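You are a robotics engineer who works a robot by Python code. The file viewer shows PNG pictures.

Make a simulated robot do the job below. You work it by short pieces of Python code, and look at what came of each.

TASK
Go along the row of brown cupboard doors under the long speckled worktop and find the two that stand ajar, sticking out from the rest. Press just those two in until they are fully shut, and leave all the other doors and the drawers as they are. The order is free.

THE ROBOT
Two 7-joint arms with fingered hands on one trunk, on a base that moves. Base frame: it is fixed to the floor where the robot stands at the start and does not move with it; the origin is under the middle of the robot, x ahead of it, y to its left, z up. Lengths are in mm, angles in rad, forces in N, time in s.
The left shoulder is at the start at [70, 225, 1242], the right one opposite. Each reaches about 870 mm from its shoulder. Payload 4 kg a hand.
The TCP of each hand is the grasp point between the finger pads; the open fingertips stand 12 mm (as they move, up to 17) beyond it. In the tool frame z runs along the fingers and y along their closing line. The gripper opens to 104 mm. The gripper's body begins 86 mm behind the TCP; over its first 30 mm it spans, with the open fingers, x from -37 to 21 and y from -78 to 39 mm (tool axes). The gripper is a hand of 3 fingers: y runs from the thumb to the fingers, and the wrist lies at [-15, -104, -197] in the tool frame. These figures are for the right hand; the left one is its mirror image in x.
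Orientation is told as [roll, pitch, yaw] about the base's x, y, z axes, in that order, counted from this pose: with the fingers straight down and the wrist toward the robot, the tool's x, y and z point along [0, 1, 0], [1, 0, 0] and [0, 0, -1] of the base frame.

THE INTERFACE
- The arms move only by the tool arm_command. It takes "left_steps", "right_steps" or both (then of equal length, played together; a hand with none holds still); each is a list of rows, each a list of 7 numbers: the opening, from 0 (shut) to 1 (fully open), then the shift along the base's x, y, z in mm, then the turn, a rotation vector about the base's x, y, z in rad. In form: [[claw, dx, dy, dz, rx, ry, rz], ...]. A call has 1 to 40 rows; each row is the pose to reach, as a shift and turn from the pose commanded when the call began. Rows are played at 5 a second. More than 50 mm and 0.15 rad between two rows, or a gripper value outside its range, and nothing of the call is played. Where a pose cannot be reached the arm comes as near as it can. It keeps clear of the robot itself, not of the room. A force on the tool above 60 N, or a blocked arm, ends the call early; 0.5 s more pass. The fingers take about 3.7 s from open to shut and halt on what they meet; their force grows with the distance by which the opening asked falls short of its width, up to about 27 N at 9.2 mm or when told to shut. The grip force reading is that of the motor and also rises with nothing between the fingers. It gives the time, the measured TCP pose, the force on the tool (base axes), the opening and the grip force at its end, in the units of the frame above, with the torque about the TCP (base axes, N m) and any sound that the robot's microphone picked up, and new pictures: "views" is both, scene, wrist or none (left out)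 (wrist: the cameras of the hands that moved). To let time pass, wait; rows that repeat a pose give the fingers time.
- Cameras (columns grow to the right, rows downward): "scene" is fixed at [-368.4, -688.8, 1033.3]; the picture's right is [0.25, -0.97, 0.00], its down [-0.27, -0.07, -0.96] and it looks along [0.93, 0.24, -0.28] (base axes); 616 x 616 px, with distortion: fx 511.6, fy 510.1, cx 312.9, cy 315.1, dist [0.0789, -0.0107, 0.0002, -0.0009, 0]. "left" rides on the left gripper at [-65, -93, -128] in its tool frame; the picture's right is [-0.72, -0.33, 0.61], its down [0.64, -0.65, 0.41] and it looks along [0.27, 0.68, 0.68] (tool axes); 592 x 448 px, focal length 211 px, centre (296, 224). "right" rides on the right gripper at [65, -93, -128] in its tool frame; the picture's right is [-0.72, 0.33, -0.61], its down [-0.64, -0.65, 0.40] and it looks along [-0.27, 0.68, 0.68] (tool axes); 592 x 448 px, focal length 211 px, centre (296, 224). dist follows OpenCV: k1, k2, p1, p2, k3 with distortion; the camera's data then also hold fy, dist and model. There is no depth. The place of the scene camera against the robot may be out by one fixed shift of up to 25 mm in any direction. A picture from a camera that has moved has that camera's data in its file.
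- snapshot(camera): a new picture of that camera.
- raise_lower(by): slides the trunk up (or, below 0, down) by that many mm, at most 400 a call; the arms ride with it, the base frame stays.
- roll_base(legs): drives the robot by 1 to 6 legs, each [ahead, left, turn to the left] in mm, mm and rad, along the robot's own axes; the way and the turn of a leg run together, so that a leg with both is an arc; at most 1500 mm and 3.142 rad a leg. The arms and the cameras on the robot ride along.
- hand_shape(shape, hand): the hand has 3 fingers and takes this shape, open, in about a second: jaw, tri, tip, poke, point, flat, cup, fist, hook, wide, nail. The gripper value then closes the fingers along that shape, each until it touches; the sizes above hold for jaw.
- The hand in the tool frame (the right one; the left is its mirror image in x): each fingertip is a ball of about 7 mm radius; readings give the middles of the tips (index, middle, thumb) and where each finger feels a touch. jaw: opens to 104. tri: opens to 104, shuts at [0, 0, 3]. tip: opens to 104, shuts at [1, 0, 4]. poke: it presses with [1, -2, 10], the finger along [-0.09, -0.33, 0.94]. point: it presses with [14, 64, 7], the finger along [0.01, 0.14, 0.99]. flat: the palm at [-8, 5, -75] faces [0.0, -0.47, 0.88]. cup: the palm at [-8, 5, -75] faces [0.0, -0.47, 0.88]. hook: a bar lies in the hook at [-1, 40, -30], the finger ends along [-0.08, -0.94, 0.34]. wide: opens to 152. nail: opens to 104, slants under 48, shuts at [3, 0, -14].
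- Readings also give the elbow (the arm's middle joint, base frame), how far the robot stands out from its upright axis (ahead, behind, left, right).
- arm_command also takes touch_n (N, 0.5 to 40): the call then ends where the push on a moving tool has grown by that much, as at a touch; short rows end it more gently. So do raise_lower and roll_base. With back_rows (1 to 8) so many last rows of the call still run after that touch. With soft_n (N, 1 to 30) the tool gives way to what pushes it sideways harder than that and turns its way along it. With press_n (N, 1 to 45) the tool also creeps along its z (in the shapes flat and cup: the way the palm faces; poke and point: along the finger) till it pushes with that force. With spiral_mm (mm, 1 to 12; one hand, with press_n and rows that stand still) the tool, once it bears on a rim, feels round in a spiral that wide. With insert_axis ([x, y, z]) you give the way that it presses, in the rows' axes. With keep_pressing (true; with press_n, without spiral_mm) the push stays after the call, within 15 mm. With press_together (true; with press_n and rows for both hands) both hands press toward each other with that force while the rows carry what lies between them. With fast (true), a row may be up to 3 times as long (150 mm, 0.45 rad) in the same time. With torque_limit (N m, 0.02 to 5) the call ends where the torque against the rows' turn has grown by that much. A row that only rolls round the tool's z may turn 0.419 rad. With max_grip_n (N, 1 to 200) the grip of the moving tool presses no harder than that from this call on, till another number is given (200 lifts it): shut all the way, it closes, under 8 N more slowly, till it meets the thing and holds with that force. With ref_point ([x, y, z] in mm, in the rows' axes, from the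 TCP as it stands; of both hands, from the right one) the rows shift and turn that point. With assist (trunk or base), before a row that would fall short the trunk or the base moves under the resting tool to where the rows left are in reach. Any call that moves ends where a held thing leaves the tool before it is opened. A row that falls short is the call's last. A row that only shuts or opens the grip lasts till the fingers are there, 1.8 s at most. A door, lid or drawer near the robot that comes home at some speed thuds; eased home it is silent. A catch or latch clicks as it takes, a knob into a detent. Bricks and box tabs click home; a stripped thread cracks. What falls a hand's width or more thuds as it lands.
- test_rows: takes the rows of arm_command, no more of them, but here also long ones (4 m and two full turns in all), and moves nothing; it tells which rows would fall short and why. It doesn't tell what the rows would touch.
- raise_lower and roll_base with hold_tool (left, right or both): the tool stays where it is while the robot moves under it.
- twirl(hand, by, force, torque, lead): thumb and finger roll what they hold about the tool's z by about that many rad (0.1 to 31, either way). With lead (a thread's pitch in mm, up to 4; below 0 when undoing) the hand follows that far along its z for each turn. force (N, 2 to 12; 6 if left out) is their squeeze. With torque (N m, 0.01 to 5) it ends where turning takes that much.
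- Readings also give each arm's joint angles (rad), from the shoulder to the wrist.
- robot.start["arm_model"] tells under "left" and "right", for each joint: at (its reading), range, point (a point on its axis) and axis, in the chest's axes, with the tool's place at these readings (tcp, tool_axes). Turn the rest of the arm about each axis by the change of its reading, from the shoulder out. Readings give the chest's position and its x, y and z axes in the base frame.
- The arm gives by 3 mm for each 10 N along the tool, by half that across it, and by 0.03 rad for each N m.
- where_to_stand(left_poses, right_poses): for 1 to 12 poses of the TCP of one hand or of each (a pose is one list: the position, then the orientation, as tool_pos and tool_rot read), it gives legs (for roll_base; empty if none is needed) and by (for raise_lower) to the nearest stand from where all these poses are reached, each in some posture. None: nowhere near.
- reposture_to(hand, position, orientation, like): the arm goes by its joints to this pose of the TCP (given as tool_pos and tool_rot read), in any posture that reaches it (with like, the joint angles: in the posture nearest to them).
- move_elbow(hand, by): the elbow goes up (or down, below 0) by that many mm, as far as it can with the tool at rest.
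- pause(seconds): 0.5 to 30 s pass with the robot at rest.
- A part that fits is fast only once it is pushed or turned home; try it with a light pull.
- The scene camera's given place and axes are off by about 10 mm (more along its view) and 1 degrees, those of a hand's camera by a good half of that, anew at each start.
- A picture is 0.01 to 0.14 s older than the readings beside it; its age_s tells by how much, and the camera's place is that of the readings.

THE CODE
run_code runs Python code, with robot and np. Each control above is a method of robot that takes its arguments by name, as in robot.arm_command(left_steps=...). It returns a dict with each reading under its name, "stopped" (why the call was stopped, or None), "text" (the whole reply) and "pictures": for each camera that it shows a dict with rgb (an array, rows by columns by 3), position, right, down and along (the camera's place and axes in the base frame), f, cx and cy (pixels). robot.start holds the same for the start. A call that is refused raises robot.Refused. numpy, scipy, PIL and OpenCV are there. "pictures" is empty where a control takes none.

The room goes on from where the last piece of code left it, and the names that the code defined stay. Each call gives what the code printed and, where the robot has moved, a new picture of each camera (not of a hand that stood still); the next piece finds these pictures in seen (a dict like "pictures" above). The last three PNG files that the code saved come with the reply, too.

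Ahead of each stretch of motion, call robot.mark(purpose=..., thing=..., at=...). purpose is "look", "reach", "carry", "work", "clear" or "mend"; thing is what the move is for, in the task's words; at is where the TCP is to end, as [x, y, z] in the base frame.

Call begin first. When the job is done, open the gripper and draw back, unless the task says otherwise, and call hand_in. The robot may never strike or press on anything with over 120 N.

Request:
begin()

```text
The code runs in /workdir/runs/start0.
time: 0.0
left_tool_pos: [369.5, -58.6, 836.1]
left_tool_rot: [0.003, 0.002, -0.001]
left_wrist_force: [1.2, -0.6, 0.6]
left_wrist_torque: [0.02, -0.02, -0.01]
left_finger_gap: 103.7
left_grasp_force: 0.1
left_shape: jaw
left_fingertips: [[-6.3, 57.6, 2.6], [10.6, 58.7, 3.7], [-0.4, -58.9, 2.2]]
left_joint angles: [-0.003, 0.0, -0.942, 2.023, -0.51, -1.599, 0.815]
left_elbow: [88.3, 196.5, 919.3]
right_tool_pos: [304.7, -468.9, 843.5]
right_tool_rot: [0.001, 0.002, 0.002]
right_wrist_force: [0.1, 0.1, 0.3]
right_wrist_torque: [0.02, 0.0, -0.01]
right_finger_gap: 103.8
right_grasp_force: 0.0
right_shape: jaw
right_fingertips: [[6.5, 58.5, 3.0], [-11.2, 59.1, 3.8], [-0.9, -58.8, 2.7]]
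right_joint angles: [-0.988, 1.344, 0.22, 2.126, 0.737, -0.393, 0.579]
right_elbow: [-61.0, -525.2, 1228.9]
trunk travel left (down, up): [-657.0, 283.0]
robot x, y, heading: [4.4, -3.4, 0.0]
stands out: [445.0, 343.0, 300.0, 592.0]
chest position: [1.8, -4.2, 1241.8]
chest axes: [[1.0, 0.0, -0.0008], [0.0, 1.0, 0.0022], [0.0008, -0.0022, 1.0]]
at 0 s; pictures: scene, right, left
```

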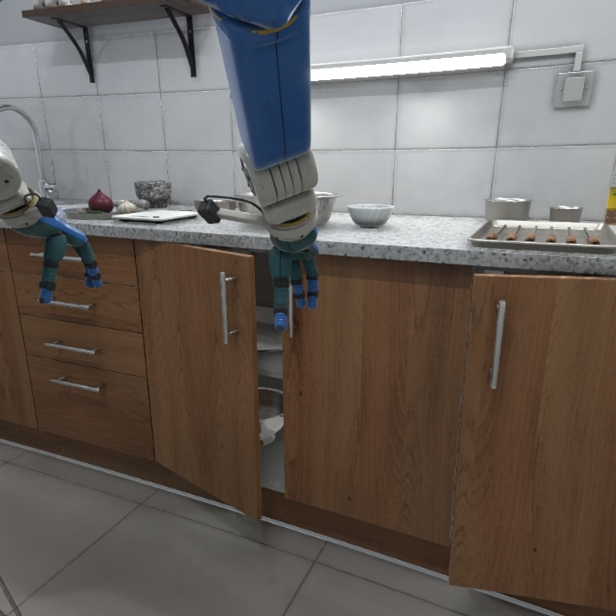

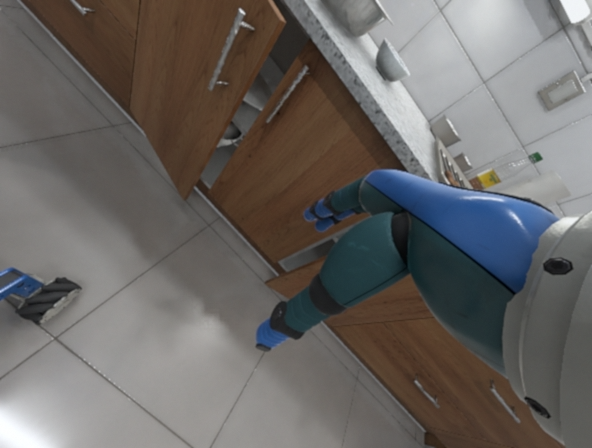

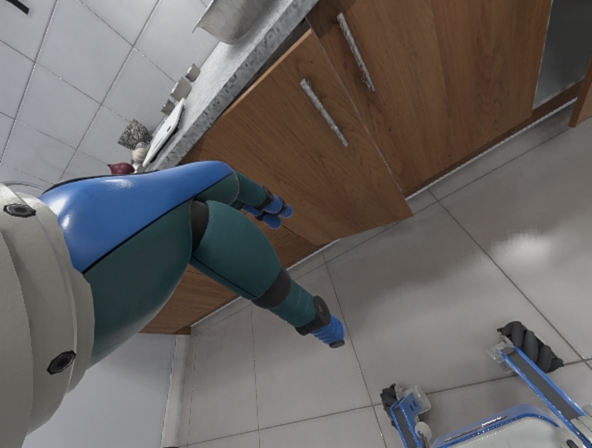

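```python
from PIL import Image
import cv2
S=robot.start
print(S.keys())
for k,p in S['pictures'].items():
    print(k,{a:b for a,b in p.items() if a!='rgb'})
    im=Image.fromarray(p['rgb']); im=im.resize((im.width*2,im.height*2),Image.LANCZOS); im.save(f'{k}0.png')
print(S['arm_model'])
```

```text
dict_keys(['stopped', 'text', 'time', 'left_tool_pos', 'left_tool_rot', 'left_wrist_force', 'left_wrist_torque', 'left_finger_gap', 'left_grasp_force', 'left_shape', 'left_fingertips', 'left_joint angles', 'left_elbow', 'right_tool_pos', 'right_tool_rot', 'right_wrist_force', 'right_wrist_torque', 'right_finger_gap', 'right_grasp_force', 'right_shape', 'right_fingertips', 'right_joint angles', 'right_elbow', 'trunk travel left (down, up)', 'robot x, y, heading', 'stands out', 'chest position', 'chest axes', 'pictures', 'arm_model'])
scene {'position': array([-368.4, -688.8, 1033.3]), 'right': array([ 0.2456, -0.9694,  0.    ]), 'down': array([-0.2747, -0.0696, -0.959 ]), 'along': array([ 0.9296,  0.2356, -0.2834]), 'f': 511.6, 'cx': 312.9, 'cy': 315.1, 'fy': 510.1, 'dist': array([ 0.0789, -0.0107,  0.0002, -0.0009,  0.    ]), 'model': 'radial', 'age_s': 0.018}
right {'position': array([ 211.1, -405.5,  973.8]), 'right': array([ 0.3279, -0.7189,  0.613 ]), 'down': array([-0.6532, -0.6413, -0.4026]), 'along': array([ 0.6824, -0.2684, -0.6799]), 'f': 210.9, 'cx': 296.0, 'cy': 224.0, 'age_s': 0.019}
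left {'position': array([ 276.8, -124.5,  964.9]), 'right': array([-0.3258, -0.7182, -0.6149]), 'down': array([-0.6532,  0.6412, -0.4028]), 'along': array([ 0.6835,  0.2704, -0.678 ]), 'f': 210.9, 'cx': 296.0, 'cy': 224.0, 'age_s': 0.025}
{'left': {'at': [-0.00297, 0.0, -0.943, 2.02301, -0.51016, -1.5989, 0.81577], 'range': [[-1.15192, 2.96706], [-0.40143, 2.56563], [-2.56563, 2.56563], [0.03491, 2.51327], [-2.86234, 2.86234], [-2.00713, 2.00713], [-3.00197, 3.00197]], 'point': [[69.0, 157.7, 0.6], [69.0, 227.7, 0.4], [68.8, 227.5, -95.6], [85.9, 202.7, -319.6], [147.9, 117.7, -301.7], [263.2, -40.4, -206.5], [296.3, -40.6, -250.5]], 'axis': [[0.0002, -0.956, -0.2935], [1.0, 0.0009, -0.0021], [0.0021, 0.0022, 1.0], [-0.8088, -0.5881, 0.003], [-0.5299, 0.7265, -0.4374], [-0.5813, -0.6868, -0.4364], [-0.6023, 0.0025, 0.7982]], 'slides': [False, False, False, False, False, False, False], 'tcp': [367.7, -56.2, -403.7], 'tool_axes': [[-0.0001, 1.0, -0.0032], [1.0, 0.0001, 0.0006], [0.0006, -0.0032, -1.0]]}, 'right': {'at': [-0.98821, 1.34355, 0.22009, 2.12529, 0.7367, -0.39305, 0.5798], 'range': [[-1.15192, 2.96706], [-0.40143, 2.56563], [-2.56563, 2.56563], [0.03491, 2.51327], [-2.86234, 2.86234], [-2.00713, 2.00713], [-3.00197, 3.00197]], 'point': [[69.0, -152.3, 1.3], [51.8, -219.5, 10.3], [11.4, -306.7, 9.6], [-61.9, -519.4, -11.5], [21.6, -526.2, -77.7], [198.2, -480.7, -196.3], [231.4, -480.9, -240.2]], 'axis': [[-0.0002, -0.9547, 0.2976], [-0.5508, 0.2485, 0.7968], [-0.4202, -0.9074, -0.0074], [0.5836, -0.2765, 0.7635], [0.812, 0.2088, -0.5451], [0.4381, -0.8351, 0.3328], [0.6023, -0.0021, -0.7983]], 'slides': [False, False, False, False, False, False, False], 'tcp': [302.8, -466.2, -393.5], 'tool_axes': [[-0.001, 1.0, -0.0034], [1.0, 0.001, 0.0006], [0.0006, -0.0034,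 -1.0]]}}
at 0 s; pictures: scene0.png, right0.png, left0.png
```

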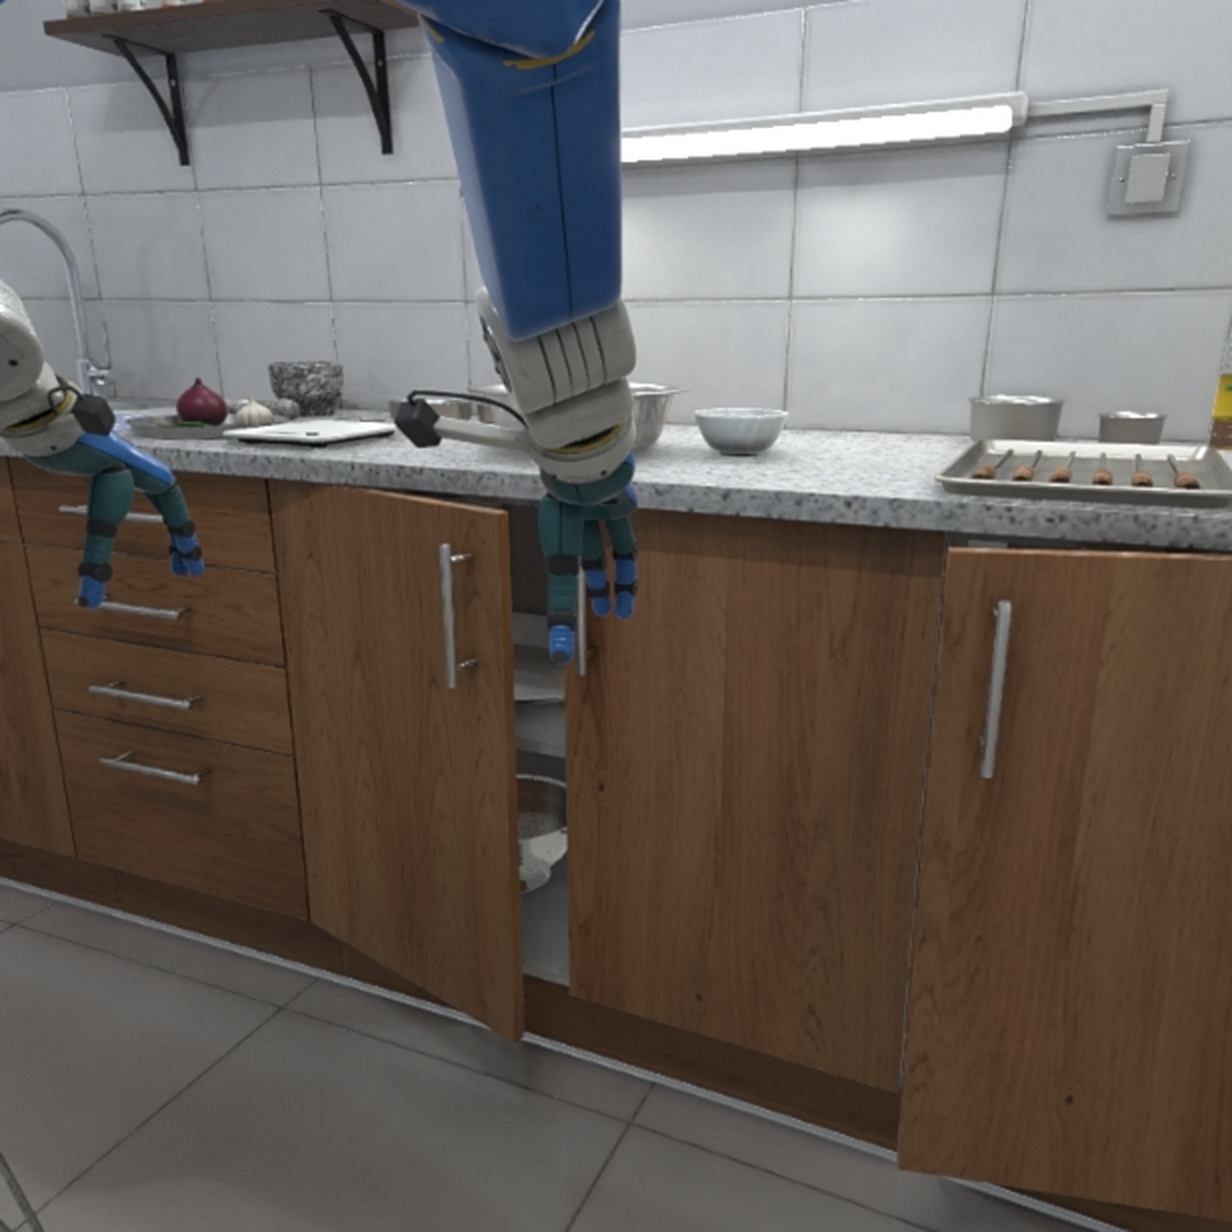

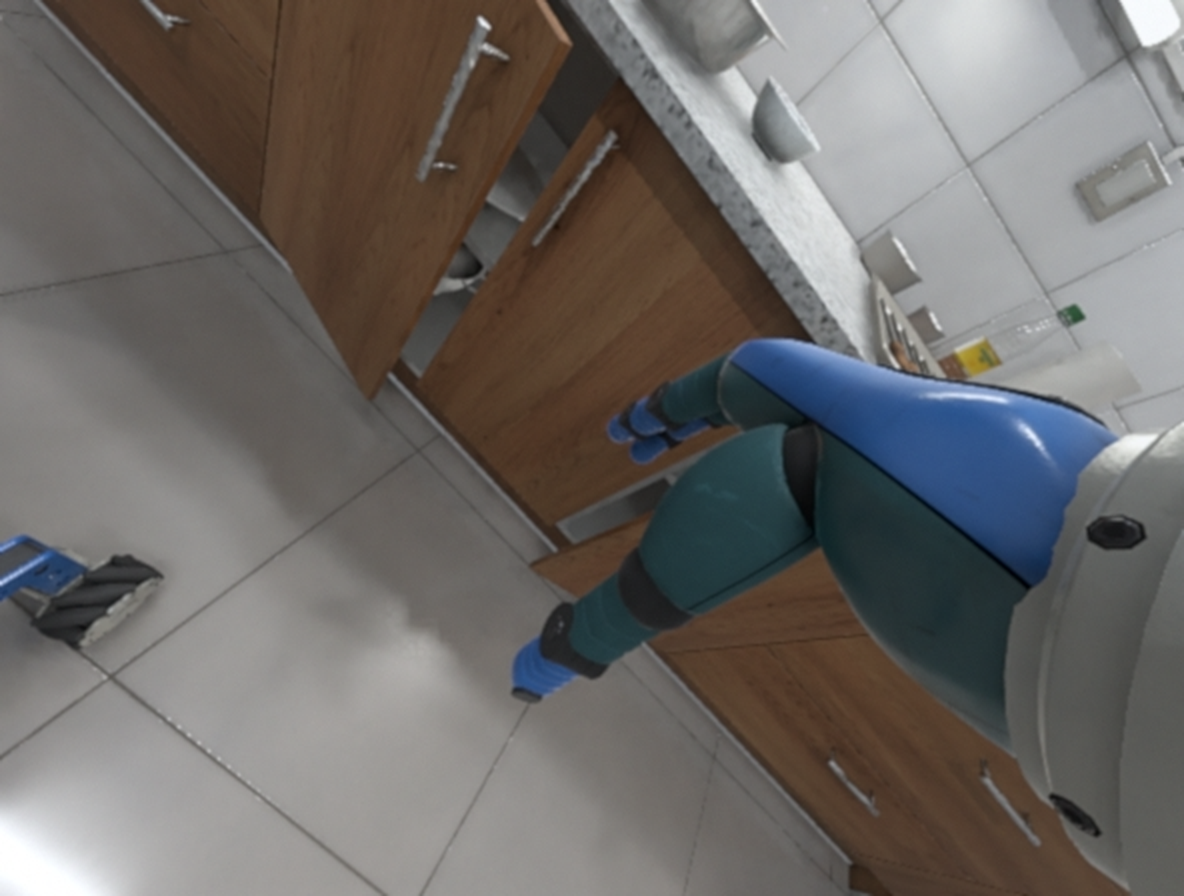

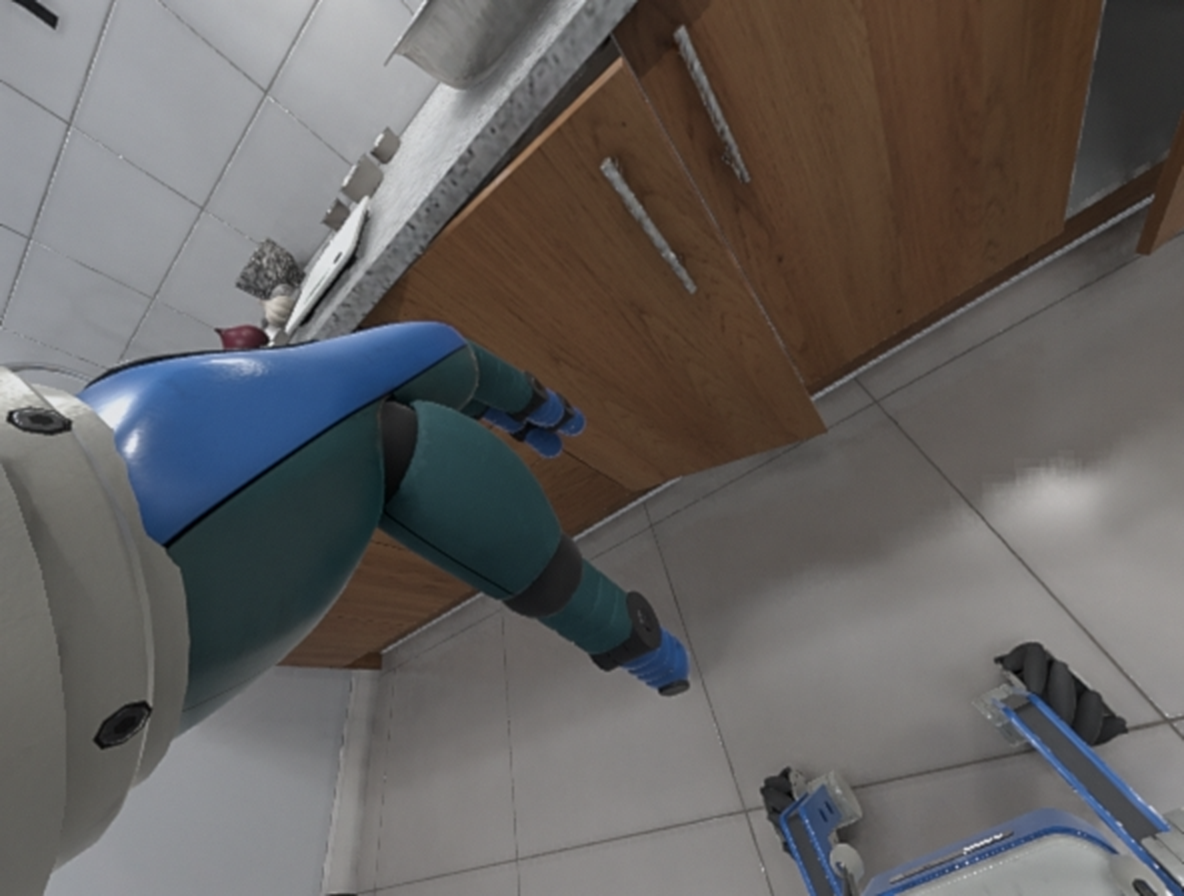

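```python
def ray(p,u,v):
    if 'dist' in p and p.get('dist') is not None:
        K=np.array([[p['f'],0,p['cx']],[0,p['fy'],p['cy']],[0,0,1.]])
        x,y=cv2.undistortPoints(np.array([[[u,v]]],float),K,np.array(p['dist'],float))[0,0]
    else:
        x=(u-p['cx'])/p['f']; y=(v-p['cy'])/p['f']
    d=np.array(p['along'])+x*np.array(p['right'])+y*np.array(p['down'])
    return np.array(p['position'],float), d/np.linalg.norm(d)
def proj(p,X):
    X=np.array(X,float)-p['position']
    x,y,z=X@p['right'],X@p['down'],X@p['along']
    x/=z;y/=z
    if p.get('dist') is not None:
        k1,k2,p1,p2,k3=p['dist'];r2=x*x+y*y;c=1+k1*r2+k2*r2**2+k3*r2**3
        x,y=x*c+2*p1*x*y+p2*(r2+2*x*x), y*c+p1*(r2+2*y*y)+2*p2*x*y
    return np.array([p['f']*x+p['cx'],p.get('fy',p['f'])*y+p['cy']])
def tri(obs):
    A=np.zeros((3,3));b=np.zeros(3);R=[]
    for p,u,v in obs:
        o,d=ray(p,u,v);M=np.eye(3)-np.outer(d,d);A+=M;b+=M@o;R.append((o,M))
    X=np.linalg.solve(A,b)
    return X.round(1),[round(float(np.linalg.norm(M@(X-o))),1) for o,M in R]
def onplane(p,u,v,ax,val):
    o,d=ray(p,u,v);return (o+d*(val-o[ax])/d[ax]).round(1)
P0=S['pictures']
def T(**kw): return tri([(P0[{'s':'scene','r':'right','l':'left'}[k]],(u-.5)/2,(v-.5)/2) for k,(u,v) in kw.items()])
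print('A top free',T(s=(502,511),r=(564,41),l=(622,60)))
print('A bot free',T(s=(517,1041),r=(371,400),l=(827,431)))
print('A hinge bot',T(s=(310,921),r=(258,222),l=(635,491)))
print('A handle top',T(s=(445,545),r=(484,20),l=(606,162)))
print('A handle bot',T(s=(451,687),r=(421,180),l=(693,291)))
print('B handle bot',T(s=(583,675),r=(535,244),l=(746,181)))
print('B handle top',T(r=(613,133),l=(680,30)))
print('B bot left',T(s=(570,995),r=(417,395)))
print('B bot right',T(r=(553,528),l=(1063,231)))
print('C bot free',T(s=(899,1167),r=(531,567),l=(1147,255)))
print('tile',T(s=(634,1122),r=(419,451),l=(876,402)))
for n,(u,v) in dict(a=(634,1122),b=(282,1008),c=(14,924),pl1=(0,882),pl2=(895,1160),pl3=(525,1042)).items(): print(n,onplane(P0['scene'],u/2,v/2,2,0))
```

```text
A top free (array([ 728.6, -255.3,  837.4]), [9.8, 10.3, 2.8])
A bot free (array([ 729.4, -252.9,  117.7]), [7.7, 11.8, 5.8])
A hinge bot (array([897.2, 154.9, 134.5]), [10.0, 10.5, 1.4])
A handle top (array([ 702.2, -194.6,  801.6]), [11.0, 11.3, 2.3])
A handle bot (array([ 706.7, -192.7,  623.8]), [8.0, 10.1, 2.7])
B handle bot (array([ 796. , -330.6,  621.3]), [8.7, 12.0, 4.7])
B handle top (array([ 764.7, -323.1,  809.6]), [1.3, 1.3])
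B bot left (array([ 811.6, -303.6,  134. ]), [5.3, 5.3])
B bot right (array([ 738.4, -727.4,  157.8]), [2.7, 2.7])
C bot free (array([ 641.7, -747.4,  118.4]), [4.4, 11.0, 7.3])
tile (array([ 798.4, -393.7,  -41.9]), [10.5, 14.0, 6.1])
a [ 754.1 -416.     0. ]
b [856.3 177.5   0. ]
c [964.6 769.4   0. ]
pl1 [1079.2  909.9    0. ]
pl2 [ 777.5 -754.6    0. ]
pl3 [ 868.3 -219.8    0. ]
at 0 s; pictures: none, as the robot has not moved
```

```python
from PIL import ImageDraw
def crops(p,pts,name,h=16,s=9,cols=4,gain=1.4):
    im=Image.fromarray(np.clip(p['rgb'].astype(float)*gain,0,255).astype(np.uint8))
    W=2*h*s; rows=(len(pts)+cols-1)//cols
    out=Image.new('RGB',(cols*(W+4),rows*(W+4)),'white')
    for i,(u,v) in enumerate(pts):
        u0,v0=int(round(u))-h,int(round(v))-h
        c=im.crop((u0,v0,u0+2*h,v0+2*h)).resize((W,W),Image.BICUBIC)
        d=ImageDraw.Draw(c)
        x,y=(u-u0+.5)*s,(v-v0+.5)*s
        d.line((x-14,y,x-4,y),fill='lime');d.line((x+4,y,x+14,y),fill='lime');d.line((x,y-14,x,y-4),fill='lime');d.line((x,y+4,x,y+14),fill='lime')
        d.text((3,3),f'{i}: {u:.1f},{v:.1f}',fill='yellow')
        out.paste(c,((i%cols)*(W+4),(i//cols)*(W+4)))
    out.save(name)
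h=lambda L:[((u-.5)/2,(v-.5)/2) for u,v in L]
crops(P0['scene'],h([(502,511),(517,1041),(310,921),(269,479),(445,545),(451,687),(583,675),(570,995),(899,1167),(949,549),(634,1122),(282,1008),(561,650),(612,605),(91,597),(186,566)]),'cs.png')
crops(P0['right'],h([(564,41),(371,400),(258,222),(484,20),(421,180),(535,244),(613,133),(417,395),(553,528),(531,567),(419,451),(109,678),(229,252),(529,703),(664,653),(850,865)]),'cr.png')
crops(P0['left'],h([(622,60),(827,431),(635,491),(606,162),(693,291),(746,181),(680,30),(1063,231),(1147,255),(876,402),(1168,720),(650,526),(745,812),(612,35),(382,655),(517,858)]),'cl.png')
```

```text
at 0 s; pictures: cs.png, cr.png, cl.png
```

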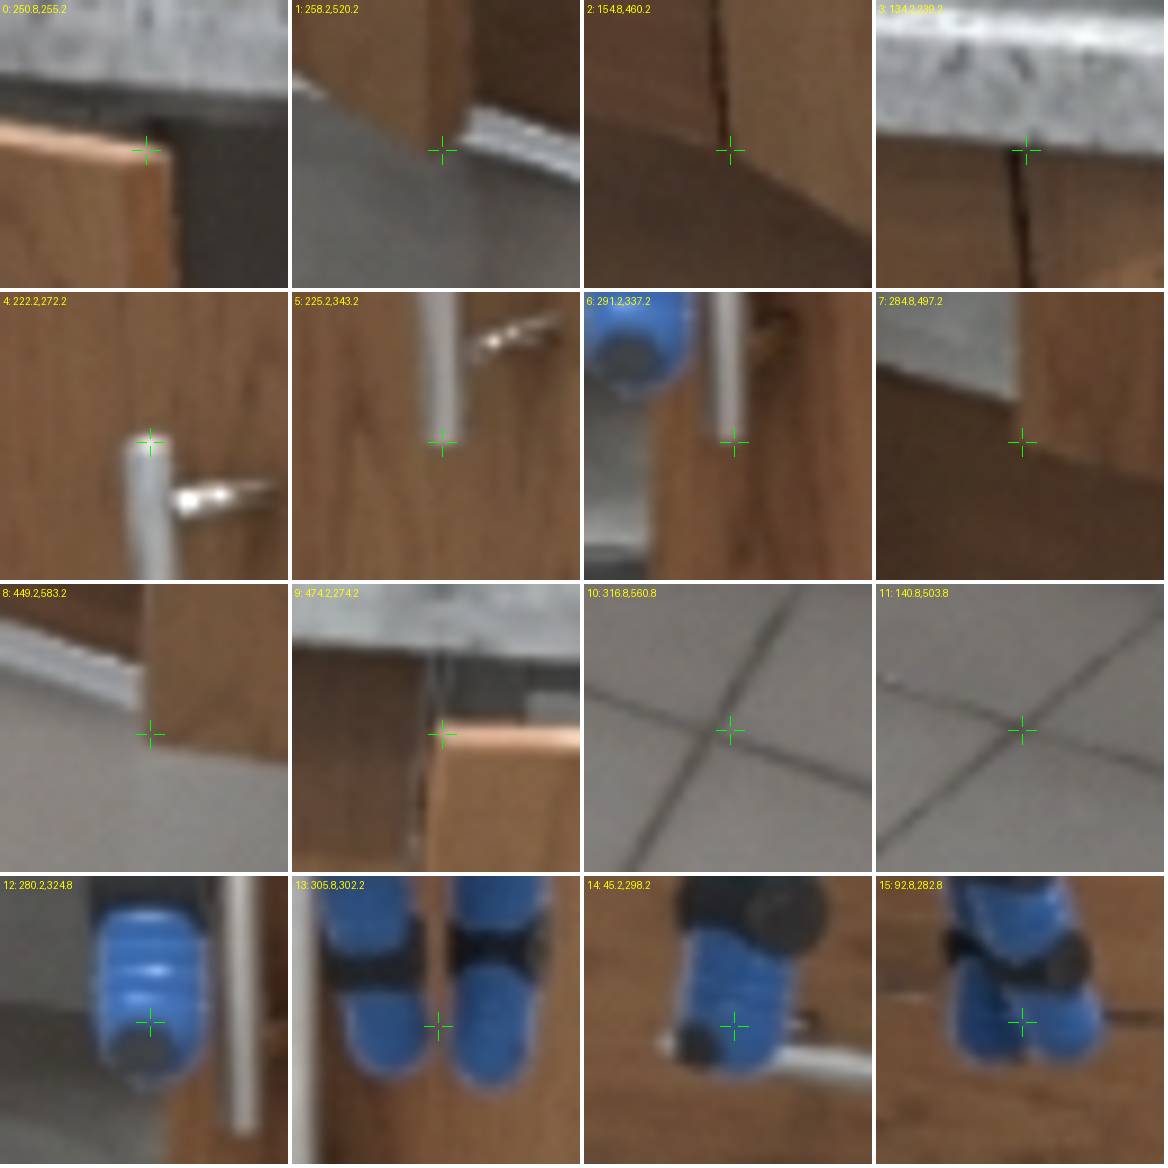

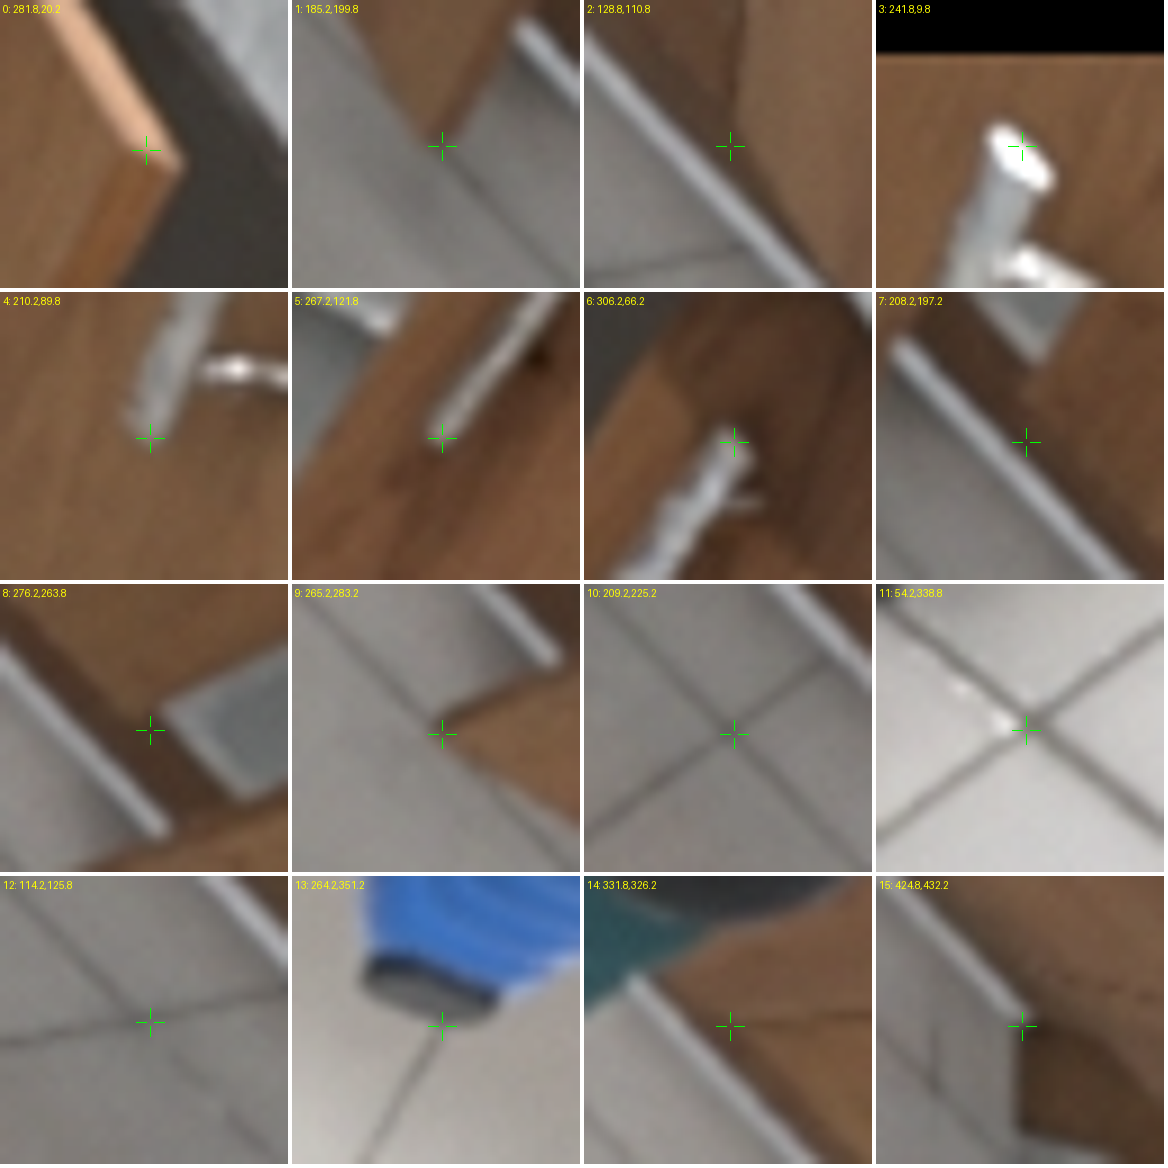

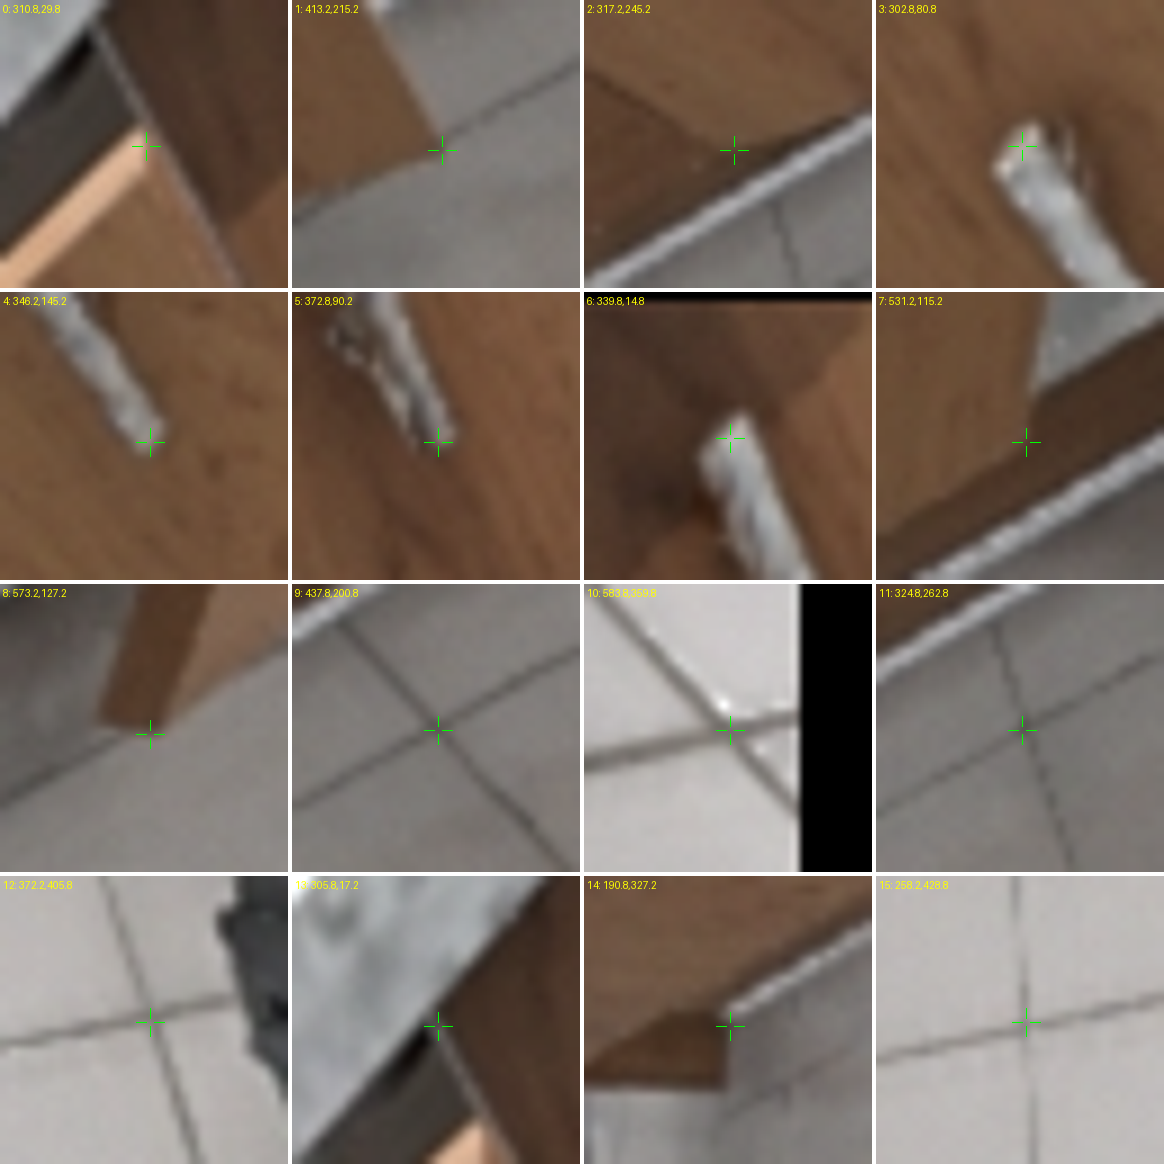

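```python
from scipy.spatial.transform import Rotation as Rot
from scipy.optimize import least_squares
R0=np.array([[0,1,0],[1,0,0],[0,0,-1.]]).T
def toolR(rpy): return Rot.from_euler('xyz',rpy).as_matrix()@R0
def rpy_of(R): return Rot.from_matrix(R@R0.T).as_euler('xyz')
def tips(r,hand): return np.array(r[hand+'_tool_pos'])+np.array(r[hand+'_fingertips'])@toolR(r[hand+'_tool_rot']).T
def corr(p,c):
    q=dict(p);M=np.array([p['right'],p['down'],p['along']]).T
    M2=M@Rot.from_rotvec(c[3:6]).as_matrix()
    q['position']=p['position']+M@c[:3];q['right'],q['down'],q['along']=M2.T;return q
names=['x0','y0','psi','W','zb','zt','aA','aC','T','tu','tn','hu','hn','hz0','hz1','WC']
v0=np.array([880,150,-.17,450,130,850,.25,.22,600,0,-20,50,32,630,800,450.])
def model(v):
    m=dict(zip(names,v));psi=m['psi']
    n=np.array([np.cos(psi),np.sin(psi),0]);u=np.array([np.sin(psi),-np.cos(psi),0]);O=np.array([m['x0'],m['y0'],0]);Z=np.array([0,0,1.])
    K=lambda a,b,z:O+a*u+b*n+z*Z
    aA,aC,W,WC=m['aA'],m['aC'],m['W'],m['WC']
    A=lambda s,o,z:K(s*np.cos(aA)-o*np.sin(aA),-s*np.sin(aA)-o*np.cos(aA),z)
    C=lambda s,o,z:K(2*W+WC-s*np.cos(aC)+o*np.sin(aC),-s*np.sin(aC)-o*np.cos(aC),z)
    return m,K,A,C,n,u
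def obsl(v):
    m,K,A,C,n,u=model(v);W,zb,zt,WC=m['W'],m['zb'],m['zt'],m['WC']
    tile=lambda i,j:K(m['tu']+i*m['T'],m['tn']-j*m['T'],0)
    tr,tl=tips(S,'right'),tips(S,'left')
    return [
     (A(W-2,0,zt),dict(s=(248.8,256.3),r=(280.3,20.8),l=(310.8,32))),
     (A(W-2,0,zb),dict(s=(257.2,520.5),r=(184.3,199.3),l=(413.2,215.4))),
     (K(0,0,zb),dict(s=(154.6,460.4),r=(129,109.5),l=(317.2,245.6))),
     (A(W-m['hu'],m['hn'],m['hz1']),dict(s=(222.2,272.2),r=(241.6,10.8),l=(302.4,81.2))),
     (A(W-m['hu'],m['hn'],m['hz0']),dict(s=(225.2,343),r=(209.7,88.6),l=(346.2,144.8))),
     (K(W+m['hu'],-m['hn'],m['hz0']),dict(s=(290.9,337),r=(267.2,121.5),l=(372.9,90))),
     (K(W+m['hu'],-m['hn'],m['hz1']),dict(r=(306.4,66.4),l=(339.4,14.6))),
     (K(W+2,0,zb),dict(s=(284.5,497.6),r=(207,193.5))),
     (K(2*W-2,0,zb),dict(r=(275,262.5),l=(531,114.8))),
     (C(WC-2,0,zb),dict(s=(448.5,584),r=(264.8,283.2),l=(574.2,127))),
     (C(WC-2,0,zt),dict(s=(474.2,275.4))),
     (C(WC-m['hu'],m['hn'],m['hz1']),dict(s=(502.2,301.3))),
     (C(WC-m['hu'],m['hn'],m['hz0']),dict(s=(493.2,387.5))),
     (K(2*W+WC,0,zb),dict(r=(331,326.2))),
     (tile(1,0),dict(s=(314.8,561.4),r=(209.2,225.2),l=(437.8,200.8))),
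     (tile(0,0),dict(s=(140.5,503.6),r=(113.5,125.5),l=(325.3,262.6))),
     (tile(1,1),dict(r=(54.2,338.8),l=(583.8,359.6))),
     (tile(0,1),dict(l=(372.3,405.3))),
     (tile(-1,1),dict(l=(258.2,429.2))),
     (tr[2],dict(s=(280.2,325.5))),(tr[0],dict(s=(300.4,303.2))),(tr[1],dict(s=(311.6,304.3))),
     (tl[2],dict(s=(45.5,298.5))),
    ]
def res(x,verbose=False):
    v=x[:len(names)];c=x[len(names):].reshape(3,6)
    cams=dict(s=corr(P0['scene'],c[0]),r=corr(P0['right'],c[1]),l=corr(P0['left'],c[2]))
    out=[];L=obsl(v)
    for i,(X,o) in enumerate(L):
        for k,uv in o.items():
            e=proj(cams[k],X)-uv
            if verbose: print(i,k,e.round(1))
            out+=list(e/(0.7 if i<len(L)-4 else 1.5))
    out+=list(c[0]/[15,15,20,.017,.017,.017])+list(c[1]/[5,5,6,.01,.01,.01])+list(c[2]/[5,5,6,.01,.01,.01])
    return np.array(out)
sol=least_squares(res,np.r_[v0,np.zeros(18)],x_scale='jac',loss='soft_l1')
res(sol.x,True)
sd=np.sqrt(np.diag(np.linalg.inv(sol.jac.T@sol.jac)))
for a,b,c in zip(names,sol.x,sd): print(a,round(b,3),round(c,3))
CC=sol.x[len(names):].reshape(3,6);print(CC.round(3))
m,K,A,C,n,u=model(sol.x[:len(names)])
```

```text
0 s [0.6 0.5]
0 r [ 0.  -0.9]
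0 l [ 0.1 -0. ]
1 s [0.1 0.3]
1 r [-0.5  1. ]
1 l [ 0.7 -0.3]
2 s [0.1 0.1]
2 r [ 0.6 -1.4]
2 l [-0.9 -0.1]
3 s [-0.   0.1]
3 r [-0.1  0.2]
3 l [-0.3  0.7]
4 s [ 0.5 -0.2]
4 r [0.2 0.2]
4 l [-0.1 -0. ]
5 s [-0.8 -0.1]
5 r [-0.3  0.1]
5 l [0.4 0. ]
6 r [-0.2  0.3]
6 l [-0.  -0.3]
7 s [-0.3 -0.3]
7 r [ 0.9 -1.6]
8 r [-0.3  0.9]
8 l [0.1 0.4]
9 s [-0.   0.1]
9 r [-0.6  0.8]
9 l [-0.3 -0.1]
10 s [0.2 0.2]
11 s [ 0.1 -0.9]
12 s [-0.3 -0.1]
13 r [ 1.3 -1.2]
14 s [-0.1 -0.1]
14 r [0.  0.1]
14 l [-0.1 -0.7]
15 s [ 0.1 -0. ]
15 r [-0.2  0.2]
15 l [0.1 0. ]
16 r [ 0.  -0.1]
16 l [0.  0.2]
17 l [-0.1 -0.2]
18 l [0.2 0.3]
19 s [0.3 0.5]
20 s [-0.4  0.1]
21 s [-0.2  0.3]
22 s [-0.7 -0.5]
x0 889.18 6.248
y0 160.93 5.077
psi -0.168 0.006
W 448.65 2.372
zb 154.436 3.025
zt 844.166 1.861
aA 0.257 0.004
aC 0.267 0.007
T 604.872 1.952
tu -51.94 3.645
tn -20.598 3.236
hu 46.431 0.776
hn 42.298 1.86
hz0 642.24 1.992
hz1 809.658 1.898
WC 436.827 11.416
[[-1.3830e+01 -1.2426e+01  1.5372e+01  2.0000e-03 -8.0000e-03 -5.0000e-03]
 [-4.1160e+00  5.8900e-01 -2.9090e+00  1.0000e-03  4.0000e-03 -2.0000e-03]
 [ 1.6300e-01  4.2410e+00 -1.5480e+00  1.0000e-03 -7.0000e-03 -0.0000e+00]]
at 0 s; pictures: none, as the robot has not moved
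```

```python
cams0=dict(scene=corr(P0['scene'],CC[0]),right=corr(P0['right'],CC[1]),left=corr(P0['left'],CC[2]))
def warp(p,X):
    Y=X-p['position'];x,y,z=Y@p['right'],Y@p['down'],Y@p['along'];ok=z>1
    z=np.where(ok,z,1);x=x/z;y=y/z
    if p.get('dist') is not None:
        k1,k2,p1,p2,k3=p['dist'];r2=x*x+y*y;ok&=r2<1.2;c=1+k1*r2+k2*r2**2
        x,y=x*c+2*p1*x*y+p2*(r2+2*x*x), y*c+p1*(r2+2*y*y)+2*p2*x*y
    U=np.where(ok,p['f']*x+p['cx'],-9).astype(np.float32);V=np.where(ok,p.get('fy',p['f'])*y+p['cy'],-9).astype(np.float32)
    return cv2.remap(p['rgb'],U,V,cv2.INTER_LINEAR)
xs=np.arange(1100,-800,-4.);ys=np.arange(600,-1600,-4.)
X=np.stack(list(np.meshgrid(xs,ys,indexing='ij'))+[np.zeros((len(xs),len(ys)))],-1)
Image.fromarray(np.hstack([warp(cams0[k],X) for k in('left','right')])).save('floor.png')
us=np.arange(-2200,2800,3.5);zs=np.arange(1000,0,-3.5)
X=K(0,0,0)+us[None,:,None]*u+zs[:,None,None]*np.array([0,0,1.])
Image.fromarray(np.vstack([warp(cams0[k],X) for k in('left','scene','right')])).save('front.png')
psi=m['psi']
rp=[0,-0.87,psi]
print(K(675,-680,0))
LP=[list(A(325,50,760))+rp,list(K(325,5,760))+rp];RP=[list(C(325,50,760))+rp,list(K(1020,5,760))+rp]
print(np.round(LP,2),np.round(RP,2))
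print(robot.where_to_stand(left_poses=LP,right_poses=RP)['text'])
```

```text
[ 105.98532894 -391.0030674     0.        ]
[[ 7.0973e+02 -1.1461e+02  7.6000e+02  0.0000e+00 -8.7000e-01 -1.7000e-01]
 [ 8.3982e+02 -1.6034e+02  7.6000e+02  0.0000e+00 -8.7000e-01 -1.7000e-01]] [[ 5.8449e+02 -8.3598e+02  7.6000e+02  0.0000e+00 -8.7000e-01 -1.7000e-01]
 [ 7.2373e+02 -8.4557e+02  7.6000e+02  0.0000e+00 -8.7000e-01 -1.7000e-01]]
legs: [[225.0, -225.0, 0.0]]
by: -200.0
at 0 s; pictures: scene, floor.png, front.png
```

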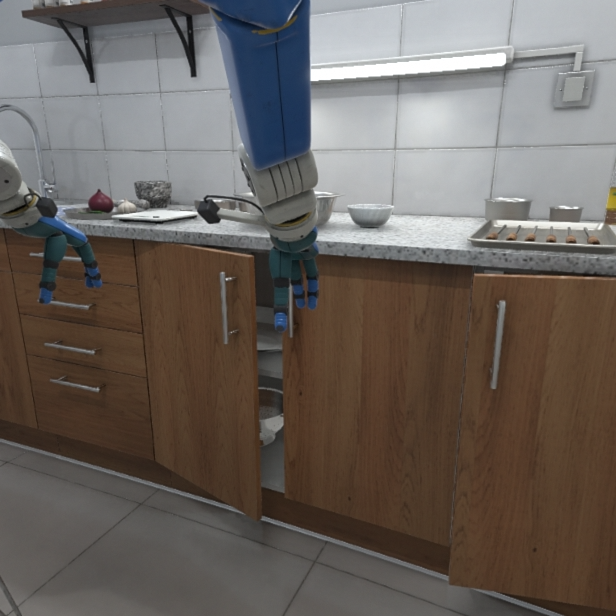

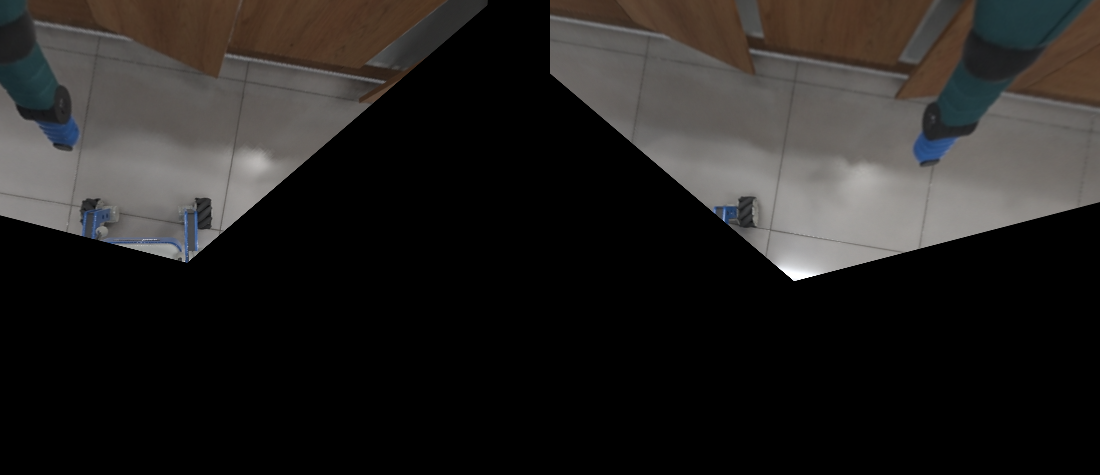

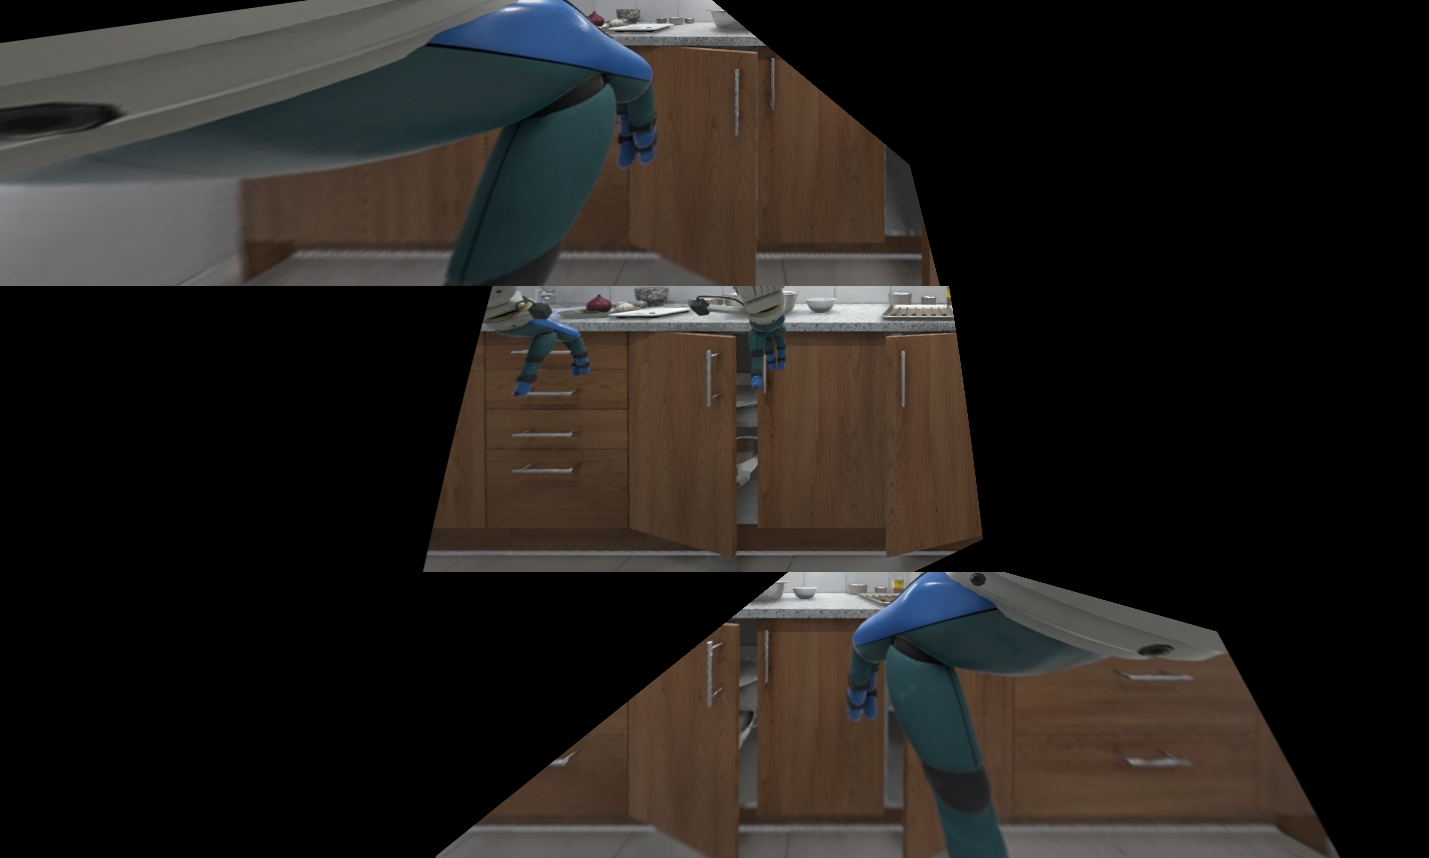

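```python
def path(r,hand,wps,claw=1.0,step=35,rstep=0.11,ease=True,start=None):
    """smooth rows through way points (pos, rpy)"""
    p0,q0=start if start is not None else (r[hand+'_tool_pos'],r[hand+'_tool_rot'])
    p0=np.array(p0,float);Ra=toolR(q0)
    P=[np.zeros(6)]+[np.r_[np.array(p)-p0,Rot.from_matrix(toolR(q)@Ra.T).as_rotvec()] for p,q in wps]
    P=np.array(P);d=np.diff(P,axis=0)
    L=np.maximum(np.linalg.norm(d[:,:3],axis=1)/step,np.linalg.norm(d[:,3:],axis=1)/rstep);s=np.r_[0,np.cumsum(L)]
    N=max(2,int(np.ceil(s[-1]*(1.3 if ease else 1))));t=np.arange(1,N+1)/N
    if ease: t=0.5*t+0.5*(3*t*t-2*t**3)
    from scipy.interpolate import PchipInterpolator
    Q=PchipInterpolator(s,P)(t*s[-1])
    return [[claw]+[float(x) for x in q] for q in Q]
for D in (640,680,720):
  for hand,sg in(('left',1),('right',-1)):
    rows=path(S,hand,[([D-150,sg*350,770],[0,-.87,0]),([D+10,sg*350,770],[0,-.87,0])])
    print(D,hand,len(rows),robot.test_rows(**{hand+'_steps':rows})['text'])
crops(P0['scene'],[(20,590)],'z.png',h=30,s=8,cols=1)
print(proj(cams0['scene'],K(m['tu'],m['tn']-605,0)),proj(cams0['scene'],K(m['tu']+300,m['tn']-605,0)),proj(cams0['scene'],[330,-200,80]),onplane(cams0['scene'],10,595,2,0))
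```

```text
640 left 22 every row is in reach
left fingertips at the last pose, as now bent (base frame): [[688.0, 344.0, 814.0], [690.0, 361.0, 814.0], [612.0, 350.0, 725.0]]
640 right 17 every row is in reach
right fingertips at the last pose, as now bent (base frame): [[688.0, -344.0, 815.0], [690.0, -361.0, 815.0], [612.0, -350.0, 726.0]]
680 left 23 every row is in reach
left fingertips at the last pose, as now bent (base frame): [[728.0, 344.0, 814.0], [730.0, 361.0, 814.0], [652.0, 350.0, 725.0]]
680 right 17 every row is in reach
right fingertips at the last pose, as now bent (base frame): [[728.0, -344.0, 815.0], [730.0, -361.0, 815.0], [652.0, -350.0, 726.0]]
720 left 24 every row is in reach
left fingertips at the last pose, as now bent (base frame): [[768.0, 344.0, 814.0], [770.0, 361.0, 814.0], [692.0, 350.0, 725.0]]
720 right 18 every row is in reach
right fingertips at the last pose, as now bent (base frame): [[768.0, -344.0, 815.0], [770.0, -361.0, 815.0], [692.0, -350.0, 726.0]]
[-74.1006859 680.2745105] [ 29.84728325 740.92366006] [164.79520509 680.2844338 ] [494.2 325.2   0. ]
at 0 s; pictures: scene, z.png
```

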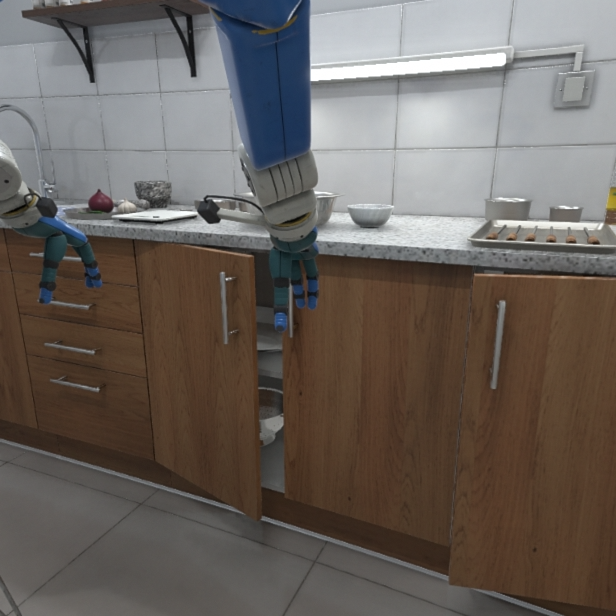

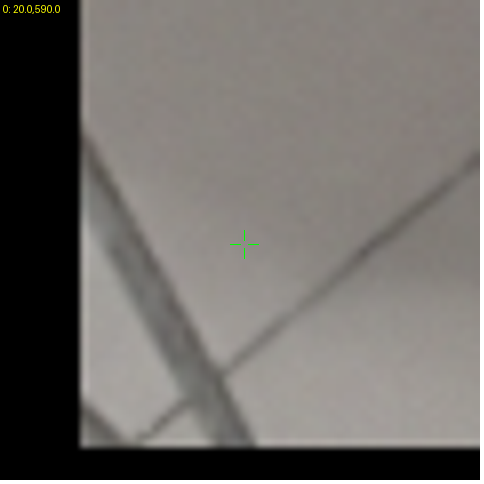

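```python
def show(r,keys=None):
    print(r['text'])
x,y,hd=S['robot x, y, heading'];G=K(675,-690,0)[:2];th=psi-hd
d=G-[x,y];a=hd+th/2
leg=np.array([[np.cos(a),np.sin(a)],[-np.sin(a),np.cos(a)]])@d/np.sinc(th/2/np.pi)
print(G,leg,th)
robot.mark(purpose='reach',thing='the left ajar cupboard door',at=[float(v) for v in A(325,40,760).round()])
r=robot.roll_base(legs=[[float(leg[0]),float(leg[1]),float(th)]]);show(r)
```

```text
[  96.12581887 -389.33271977] [ 123.8943235  -377.32973131] -0.1678214092138792
time: 3.6
left_tool_pos: [446.3, -505.6, 836.7]
left_tool_rot: [0.003, 0.003, -0.167]
left_wrist_force: [-0.3, 0.3, -0.2]
left_wrist_torque: [-0.01, -0.02, 0.0]
left_finger_gap: 103.7
left_grasp_force: 0.1
left_shape: jaw
left_fingertips: [[-6.3, 57.6, 2.6], [10.6, 58.7, 3.7], [-0.4, -58.9, 2.2]]
left_joint angles: [0.035, 0.024, -0.962, 2.023, -0.482, -1.623, 0.853]
left_elbow: [226.2, -194.7, 921.6]
right_tool_pos: [313.0, -897.7, 844.2]
right_tool_rot: [0.004, 0.001, -0.166]
right_wrist_force: [0.1, -0.2, 0.8]
right_wrist_torque: [0.0, -0.02, 0.03]
right_finger_gap: 103.8
right_grasp_force: 0.2
right_shape: jaw
right_fingertips: [[6.5, 58.5, 3.0], [-11.2, 59.1, 3.8], [-0.9, -58.8, 2.7]]
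right_joint angles: [-0.99, 1.346, 0.222, 2.124, 0.74, -0.391, 0.579]
right_elbow: [-55.5, -888.9, 1226.3]
trunk travel left (down, up): [-657.0, 283.0]
robot x, y, heading: [93.0, -382.5, -0.166]
stands out: [445.0, 343.0, 290.0, 594.0]
chest position: [92.6, -388.5, 1241.8]
chest axes: [[0.9861, -0.1659, -0.001], [0.1659, 0.9861, 0.0031], [0.0005, -0.0032, 1.0]]
at 4 s; pictures: scene, right, left
```

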